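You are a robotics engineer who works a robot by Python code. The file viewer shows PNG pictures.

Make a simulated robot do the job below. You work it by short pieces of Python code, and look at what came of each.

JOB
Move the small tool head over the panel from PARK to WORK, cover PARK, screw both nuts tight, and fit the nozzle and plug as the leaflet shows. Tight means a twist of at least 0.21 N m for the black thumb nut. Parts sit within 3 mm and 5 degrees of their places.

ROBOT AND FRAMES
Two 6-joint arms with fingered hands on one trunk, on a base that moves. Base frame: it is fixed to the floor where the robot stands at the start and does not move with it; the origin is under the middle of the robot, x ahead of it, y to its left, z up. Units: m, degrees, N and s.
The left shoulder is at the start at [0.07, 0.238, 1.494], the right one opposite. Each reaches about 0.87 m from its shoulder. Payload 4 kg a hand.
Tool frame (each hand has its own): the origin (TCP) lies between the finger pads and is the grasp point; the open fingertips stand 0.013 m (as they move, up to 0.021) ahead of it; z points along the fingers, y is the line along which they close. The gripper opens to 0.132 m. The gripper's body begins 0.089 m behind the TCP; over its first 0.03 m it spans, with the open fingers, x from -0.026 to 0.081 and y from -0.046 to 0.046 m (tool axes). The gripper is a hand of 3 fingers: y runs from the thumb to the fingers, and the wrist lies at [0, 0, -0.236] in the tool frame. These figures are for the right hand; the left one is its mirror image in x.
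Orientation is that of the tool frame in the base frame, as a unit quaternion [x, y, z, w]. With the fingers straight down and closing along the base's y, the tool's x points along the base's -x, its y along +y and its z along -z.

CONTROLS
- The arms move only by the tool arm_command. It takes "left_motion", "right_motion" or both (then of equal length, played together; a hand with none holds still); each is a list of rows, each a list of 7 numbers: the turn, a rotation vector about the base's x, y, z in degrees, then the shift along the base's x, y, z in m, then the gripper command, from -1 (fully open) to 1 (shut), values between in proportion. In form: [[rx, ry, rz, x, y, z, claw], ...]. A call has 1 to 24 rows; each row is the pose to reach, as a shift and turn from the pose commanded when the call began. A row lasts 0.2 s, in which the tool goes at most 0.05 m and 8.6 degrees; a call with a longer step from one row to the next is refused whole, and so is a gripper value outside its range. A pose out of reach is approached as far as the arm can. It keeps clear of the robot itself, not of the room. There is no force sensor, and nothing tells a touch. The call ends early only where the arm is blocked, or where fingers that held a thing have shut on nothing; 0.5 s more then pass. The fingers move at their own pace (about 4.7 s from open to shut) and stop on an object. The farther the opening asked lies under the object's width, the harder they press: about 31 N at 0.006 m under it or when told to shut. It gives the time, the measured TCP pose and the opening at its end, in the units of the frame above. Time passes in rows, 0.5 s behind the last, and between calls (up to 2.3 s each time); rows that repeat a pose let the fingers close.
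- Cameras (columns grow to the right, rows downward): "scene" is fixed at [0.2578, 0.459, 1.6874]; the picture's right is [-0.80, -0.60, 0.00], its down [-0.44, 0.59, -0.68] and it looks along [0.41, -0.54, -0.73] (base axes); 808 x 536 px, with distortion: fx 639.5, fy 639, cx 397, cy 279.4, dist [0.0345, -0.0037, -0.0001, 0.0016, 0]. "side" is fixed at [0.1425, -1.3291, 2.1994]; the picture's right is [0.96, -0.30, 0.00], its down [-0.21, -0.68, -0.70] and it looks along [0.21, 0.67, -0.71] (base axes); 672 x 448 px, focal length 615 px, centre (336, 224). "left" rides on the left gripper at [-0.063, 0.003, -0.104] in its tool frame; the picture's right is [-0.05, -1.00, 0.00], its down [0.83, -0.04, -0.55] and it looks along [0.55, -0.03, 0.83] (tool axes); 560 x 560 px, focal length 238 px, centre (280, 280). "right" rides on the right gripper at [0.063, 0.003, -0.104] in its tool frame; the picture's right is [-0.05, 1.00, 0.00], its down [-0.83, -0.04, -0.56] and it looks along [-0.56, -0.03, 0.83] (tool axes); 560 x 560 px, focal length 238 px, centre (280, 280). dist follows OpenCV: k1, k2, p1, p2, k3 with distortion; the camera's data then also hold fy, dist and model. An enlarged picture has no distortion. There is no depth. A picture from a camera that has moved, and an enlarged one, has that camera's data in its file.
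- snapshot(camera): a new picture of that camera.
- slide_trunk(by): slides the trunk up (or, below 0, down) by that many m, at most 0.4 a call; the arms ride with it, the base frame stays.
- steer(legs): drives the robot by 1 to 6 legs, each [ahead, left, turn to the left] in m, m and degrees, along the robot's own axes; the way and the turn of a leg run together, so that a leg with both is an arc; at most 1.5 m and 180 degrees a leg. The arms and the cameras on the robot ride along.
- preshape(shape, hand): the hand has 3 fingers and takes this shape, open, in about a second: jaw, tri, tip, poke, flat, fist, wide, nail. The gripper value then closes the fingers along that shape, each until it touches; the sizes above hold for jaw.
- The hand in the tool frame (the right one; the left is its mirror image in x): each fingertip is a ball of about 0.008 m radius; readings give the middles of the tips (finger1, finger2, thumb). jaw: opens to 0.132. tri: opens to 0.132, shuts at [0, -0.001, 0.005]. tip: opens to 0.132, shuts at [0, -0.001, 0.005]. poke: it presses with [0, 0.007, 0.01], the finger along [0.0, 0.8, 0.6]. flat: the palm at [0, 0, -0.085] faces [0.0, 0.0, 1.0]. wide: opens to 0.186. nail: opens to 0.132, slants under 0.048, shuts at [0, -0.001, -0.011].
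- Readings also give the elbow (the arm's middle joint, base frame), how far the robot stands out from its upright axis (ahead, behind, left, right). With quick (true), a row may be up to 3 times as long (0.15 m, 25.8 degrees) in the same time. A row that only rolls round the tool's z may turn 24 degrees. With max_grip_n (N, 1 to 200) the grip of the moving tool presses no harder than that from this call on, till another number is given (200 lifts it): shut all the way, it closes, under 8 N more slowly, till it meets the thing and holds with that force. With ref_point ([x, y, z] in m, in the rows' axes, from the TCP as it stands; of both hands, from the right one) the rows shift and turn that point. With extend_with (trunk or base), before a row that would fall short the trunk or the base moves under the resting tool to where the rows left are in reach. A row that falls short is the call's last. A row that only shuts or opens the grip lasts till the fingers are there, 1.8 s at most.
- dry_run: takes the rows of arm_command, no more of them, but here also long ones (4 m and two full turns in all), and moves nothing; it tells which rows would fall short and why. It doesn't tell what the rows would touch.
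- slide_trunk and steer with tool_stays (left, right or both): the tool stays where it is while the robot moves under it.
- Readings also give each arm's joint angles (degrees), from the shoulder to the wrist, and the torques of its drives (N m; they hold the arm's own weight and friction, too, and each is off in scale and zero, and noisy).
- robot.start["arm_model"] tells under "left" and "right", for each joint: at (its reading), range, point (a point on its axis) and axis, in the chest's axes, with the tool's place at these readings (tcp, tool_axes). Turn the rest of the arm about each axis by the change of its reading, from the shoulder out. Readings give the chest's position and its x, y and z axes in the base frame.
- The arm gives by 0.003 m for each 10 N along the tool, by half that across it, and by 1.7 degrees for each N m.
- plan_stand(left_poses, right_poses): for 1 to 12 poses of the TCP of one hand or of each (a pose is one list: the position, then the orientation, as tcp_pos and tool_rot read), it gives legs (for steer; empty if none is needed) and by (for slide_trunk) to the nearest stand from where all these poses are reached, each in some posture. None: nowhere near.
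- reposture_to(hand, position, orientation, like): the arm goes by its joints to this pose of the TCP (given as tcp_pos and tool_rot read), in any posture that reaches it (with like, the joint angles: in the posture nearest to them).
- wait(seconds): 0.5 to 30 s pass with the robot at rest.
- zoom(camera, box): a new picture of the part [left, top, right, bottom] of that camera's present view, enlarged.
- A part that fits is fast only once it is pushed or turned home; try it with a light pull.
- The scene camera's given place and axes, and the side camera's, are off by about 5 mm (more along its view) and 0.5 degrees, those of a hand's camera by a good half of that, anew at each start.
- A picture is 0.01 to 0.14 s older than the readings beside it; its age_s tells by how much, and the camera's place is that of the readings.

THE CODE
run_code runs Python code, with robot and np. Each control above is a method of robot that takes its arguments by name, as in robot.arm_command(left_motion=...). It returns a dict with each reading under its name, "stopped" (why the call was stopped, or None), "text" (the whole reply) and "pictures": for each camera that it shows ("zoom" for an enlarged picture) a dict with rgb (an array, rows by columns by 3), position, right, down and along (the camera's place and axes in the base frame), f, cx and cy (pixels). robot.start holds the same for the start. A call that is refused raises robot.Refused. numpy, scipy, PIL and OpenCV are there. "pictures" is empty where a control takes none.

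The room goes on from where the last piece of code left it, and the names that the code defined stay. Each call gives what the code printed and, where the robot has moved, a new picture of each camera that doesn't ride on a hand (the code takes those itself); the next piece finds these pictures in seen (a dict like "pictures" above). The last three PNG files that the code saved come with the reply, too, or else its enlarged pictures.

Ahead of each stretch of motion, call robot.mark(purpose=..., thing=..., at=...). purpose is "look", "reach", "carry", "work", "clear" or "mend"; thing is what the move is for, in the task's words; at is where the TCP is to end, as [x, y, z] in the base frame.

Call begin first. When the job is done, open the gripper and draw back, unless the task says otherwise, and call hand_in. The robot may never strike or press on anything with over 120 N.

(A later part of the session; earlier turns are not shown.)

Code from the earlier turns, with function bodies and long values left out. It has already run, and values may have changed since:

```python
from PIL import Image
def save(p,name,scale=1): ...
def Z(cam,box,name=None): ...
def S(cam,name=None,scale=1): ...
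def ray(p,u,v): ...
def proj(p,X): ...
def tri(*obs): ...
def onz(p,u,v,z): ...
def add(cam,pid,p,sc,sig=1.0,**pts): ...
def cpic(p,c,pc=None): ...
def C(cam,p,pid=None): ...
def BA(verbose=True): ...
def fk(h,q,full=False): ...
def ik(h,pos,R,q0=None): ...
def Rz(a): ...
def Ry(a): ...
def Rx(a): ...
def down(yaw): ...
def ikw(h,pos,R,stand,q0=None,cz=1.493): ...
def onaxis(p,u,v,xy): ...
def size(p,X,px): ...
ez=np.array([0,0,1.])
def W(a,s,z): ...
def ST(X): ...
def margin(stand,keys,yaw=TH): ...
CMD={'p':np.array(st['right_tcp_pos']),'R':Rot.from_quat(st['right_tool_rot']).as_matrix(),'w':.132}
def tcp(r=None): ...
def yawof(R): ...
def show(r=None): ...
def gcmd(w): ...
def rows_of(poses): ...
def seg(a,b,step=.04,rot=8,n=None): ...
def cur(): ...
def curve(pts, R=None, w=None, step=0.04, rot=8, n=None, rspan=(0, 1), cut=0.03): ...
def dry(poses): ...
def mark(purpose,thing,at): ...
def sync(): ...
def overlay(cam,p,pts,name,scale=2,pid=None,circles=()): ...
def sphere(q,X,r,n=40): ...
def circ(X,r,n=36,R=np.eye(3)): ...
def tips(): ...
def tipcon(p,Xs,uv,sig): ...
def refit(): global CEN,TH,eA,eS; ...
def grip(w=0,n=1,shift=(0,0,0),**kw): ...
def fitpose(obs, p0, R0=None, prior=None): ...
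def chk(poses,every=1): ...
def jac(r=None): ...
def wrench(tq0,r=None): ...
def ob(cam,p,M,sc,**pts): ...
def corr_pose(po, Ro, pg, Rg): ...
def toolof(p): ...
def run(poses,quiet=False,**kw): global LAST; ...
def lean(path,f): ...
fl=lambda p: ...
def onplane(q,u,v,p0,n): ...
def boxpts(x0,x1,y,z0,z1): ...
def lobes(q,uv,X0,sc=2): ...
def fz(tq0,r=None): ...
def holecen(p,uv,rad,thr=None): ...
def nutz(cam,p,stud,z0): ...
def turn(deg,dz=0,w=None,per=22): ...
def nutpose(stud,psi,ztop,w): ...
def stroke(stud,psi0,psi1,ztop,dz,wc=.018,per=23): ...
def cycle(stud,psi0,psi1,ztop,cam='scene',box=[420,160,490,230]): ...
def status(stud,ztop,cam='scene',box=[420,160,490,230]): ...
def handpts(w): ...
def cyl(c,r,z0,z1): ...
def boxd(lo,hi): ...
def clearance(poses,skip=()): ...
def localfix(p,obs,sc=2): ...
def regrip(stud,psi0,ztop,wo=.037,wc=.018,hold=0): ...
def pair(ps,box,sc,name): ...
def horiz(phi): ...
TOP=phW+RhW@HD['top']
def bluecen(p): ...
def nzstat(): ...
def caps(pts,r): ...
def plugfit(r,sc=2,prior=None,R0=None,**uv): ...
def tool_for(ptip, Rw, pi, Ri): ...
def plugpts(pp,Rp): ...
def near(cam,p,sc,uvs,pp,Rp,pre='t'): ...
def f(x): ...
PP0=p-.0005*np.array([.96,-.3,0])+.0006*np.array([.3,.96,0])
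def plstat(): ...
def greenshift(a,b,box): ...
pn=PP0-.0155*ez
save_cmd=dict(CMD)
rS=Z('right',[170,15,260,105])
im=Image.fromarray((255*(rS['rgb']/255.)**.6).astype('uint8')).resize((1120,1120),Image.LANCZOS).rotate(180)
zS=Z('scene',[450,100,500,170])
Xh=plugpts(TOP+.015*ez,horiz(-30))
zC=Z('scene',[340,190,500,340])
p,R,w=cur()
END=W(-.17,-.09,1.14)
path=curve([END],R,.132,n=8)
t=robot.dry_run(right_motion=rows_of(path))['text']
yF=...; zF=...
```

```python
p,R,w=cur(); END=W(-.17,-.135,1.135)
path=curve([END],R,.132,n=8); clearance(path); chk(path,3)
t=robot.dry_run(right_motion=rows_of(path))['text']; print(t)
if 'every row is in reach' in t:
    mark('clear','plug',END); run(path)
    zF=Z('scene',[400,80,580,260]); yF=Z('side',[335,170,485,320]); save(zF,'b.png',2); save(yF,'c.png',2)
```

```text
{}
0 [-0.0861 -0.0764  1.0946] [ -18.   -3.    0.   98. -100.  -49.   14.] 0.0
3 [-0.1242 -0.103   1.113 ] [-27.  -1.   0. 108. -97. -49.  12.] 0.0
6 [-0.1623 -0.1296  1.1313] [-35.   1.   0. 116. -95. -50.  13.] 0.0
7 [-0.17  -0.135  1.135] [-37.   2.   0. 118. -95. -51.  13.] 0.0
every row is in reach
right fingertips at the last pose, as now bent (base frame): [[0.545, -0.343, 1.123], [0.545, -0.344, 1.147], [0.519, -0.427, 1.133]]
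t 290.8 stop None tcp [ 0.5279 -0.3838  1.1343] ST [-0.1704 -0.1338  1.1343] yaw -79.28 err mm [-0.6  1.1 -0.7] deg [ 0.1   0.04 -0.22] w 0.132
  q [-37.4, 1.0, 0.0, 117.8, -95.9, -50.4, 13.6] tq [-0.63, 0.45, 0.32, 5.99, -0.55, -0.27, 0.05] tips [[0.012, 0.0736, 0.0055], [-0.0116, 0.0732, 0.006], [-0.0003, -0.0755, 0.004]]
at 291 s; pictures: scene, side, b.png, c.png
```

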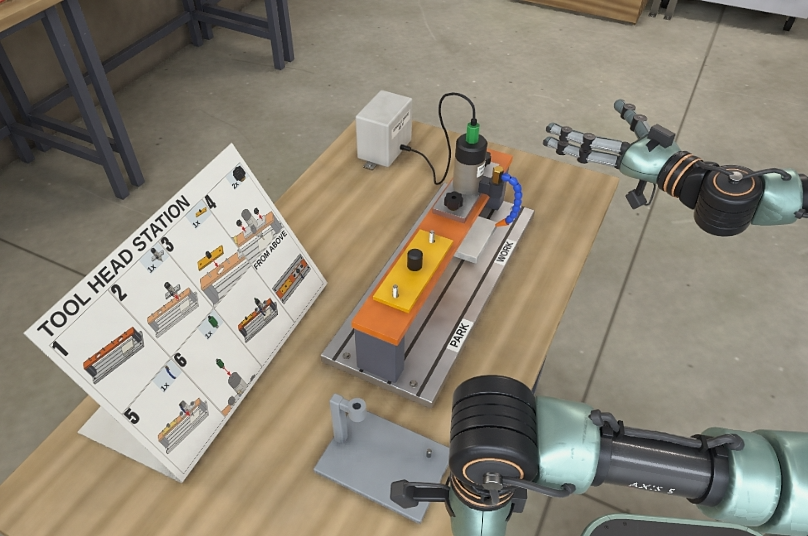

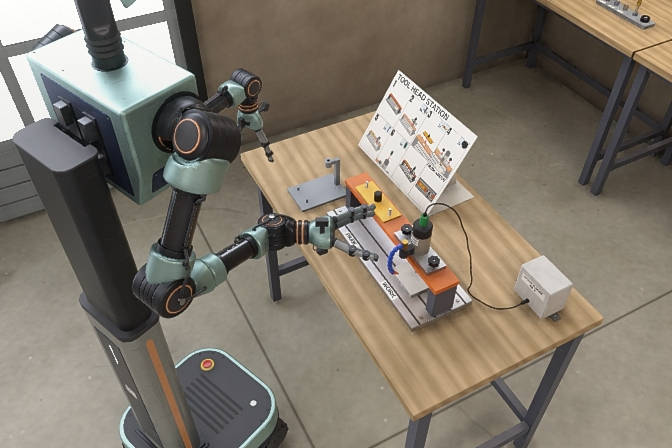

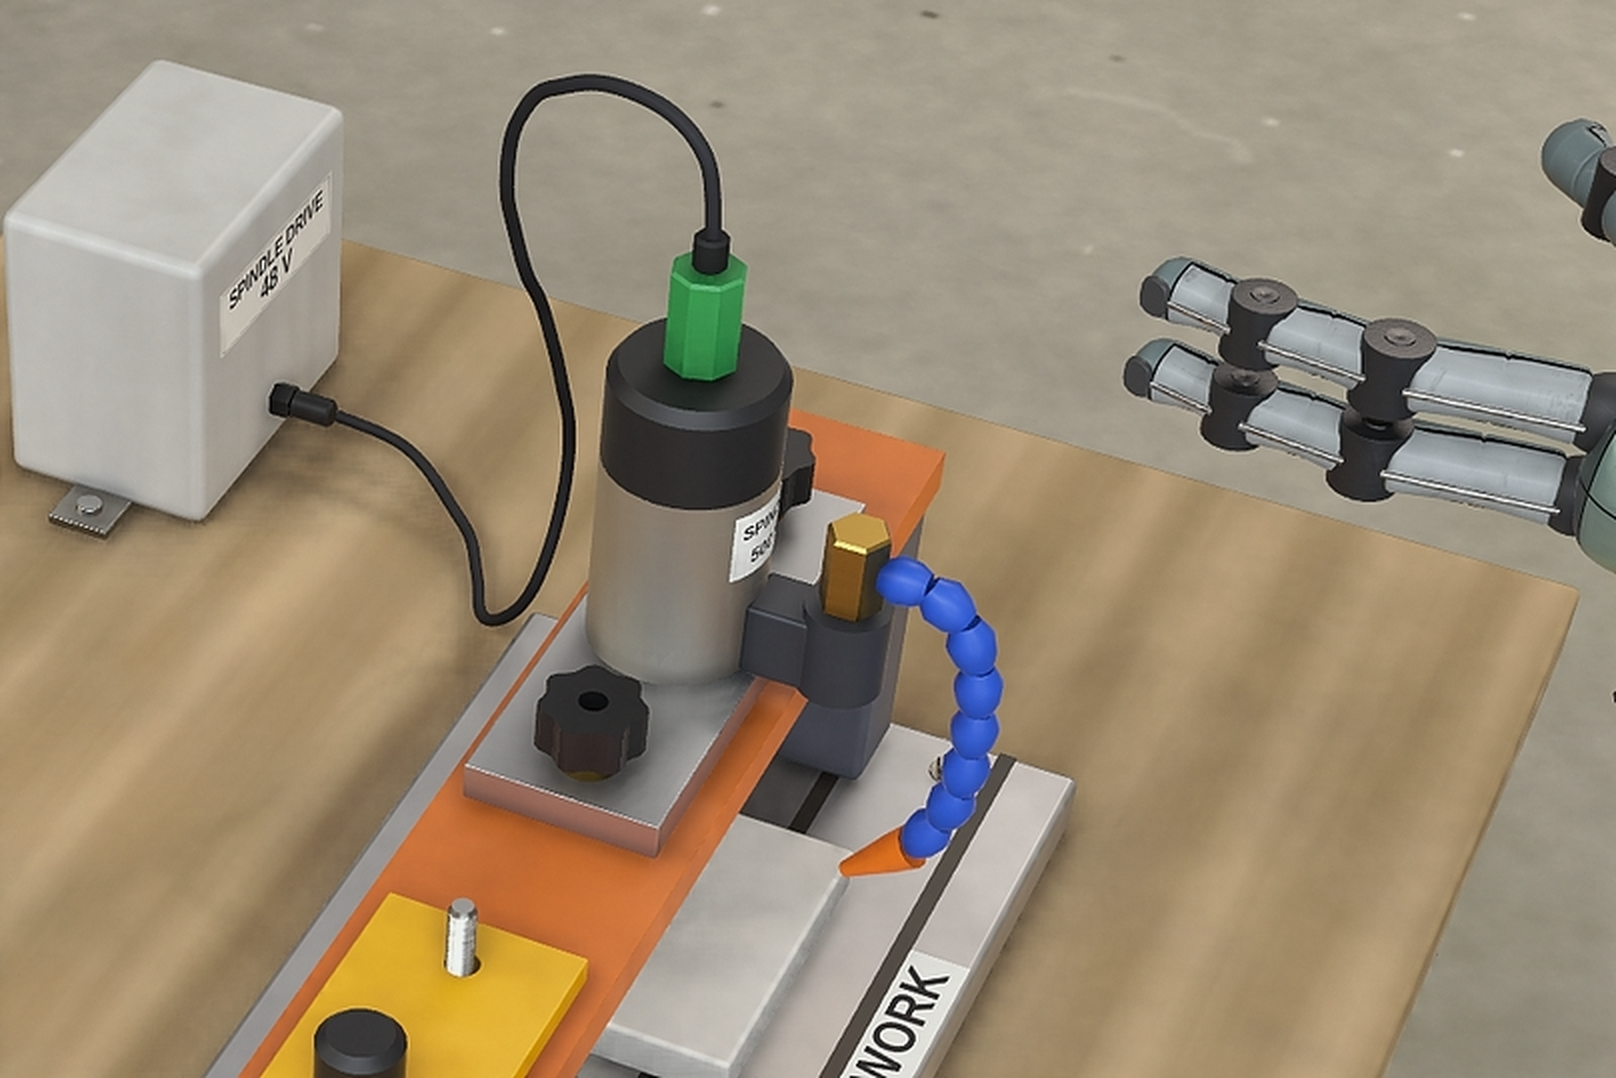

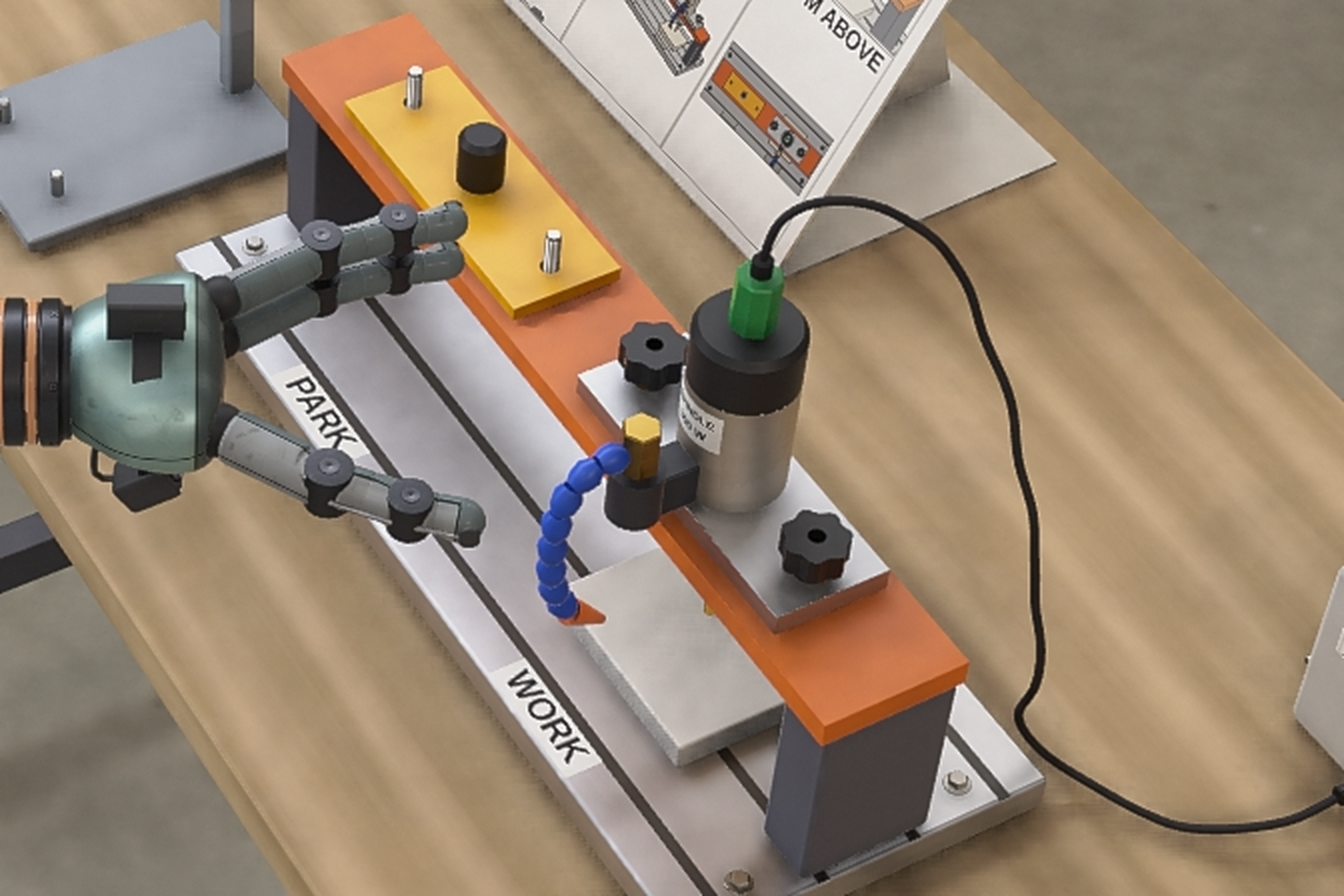

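Request:
hand_in()

```text
Handed in.
```

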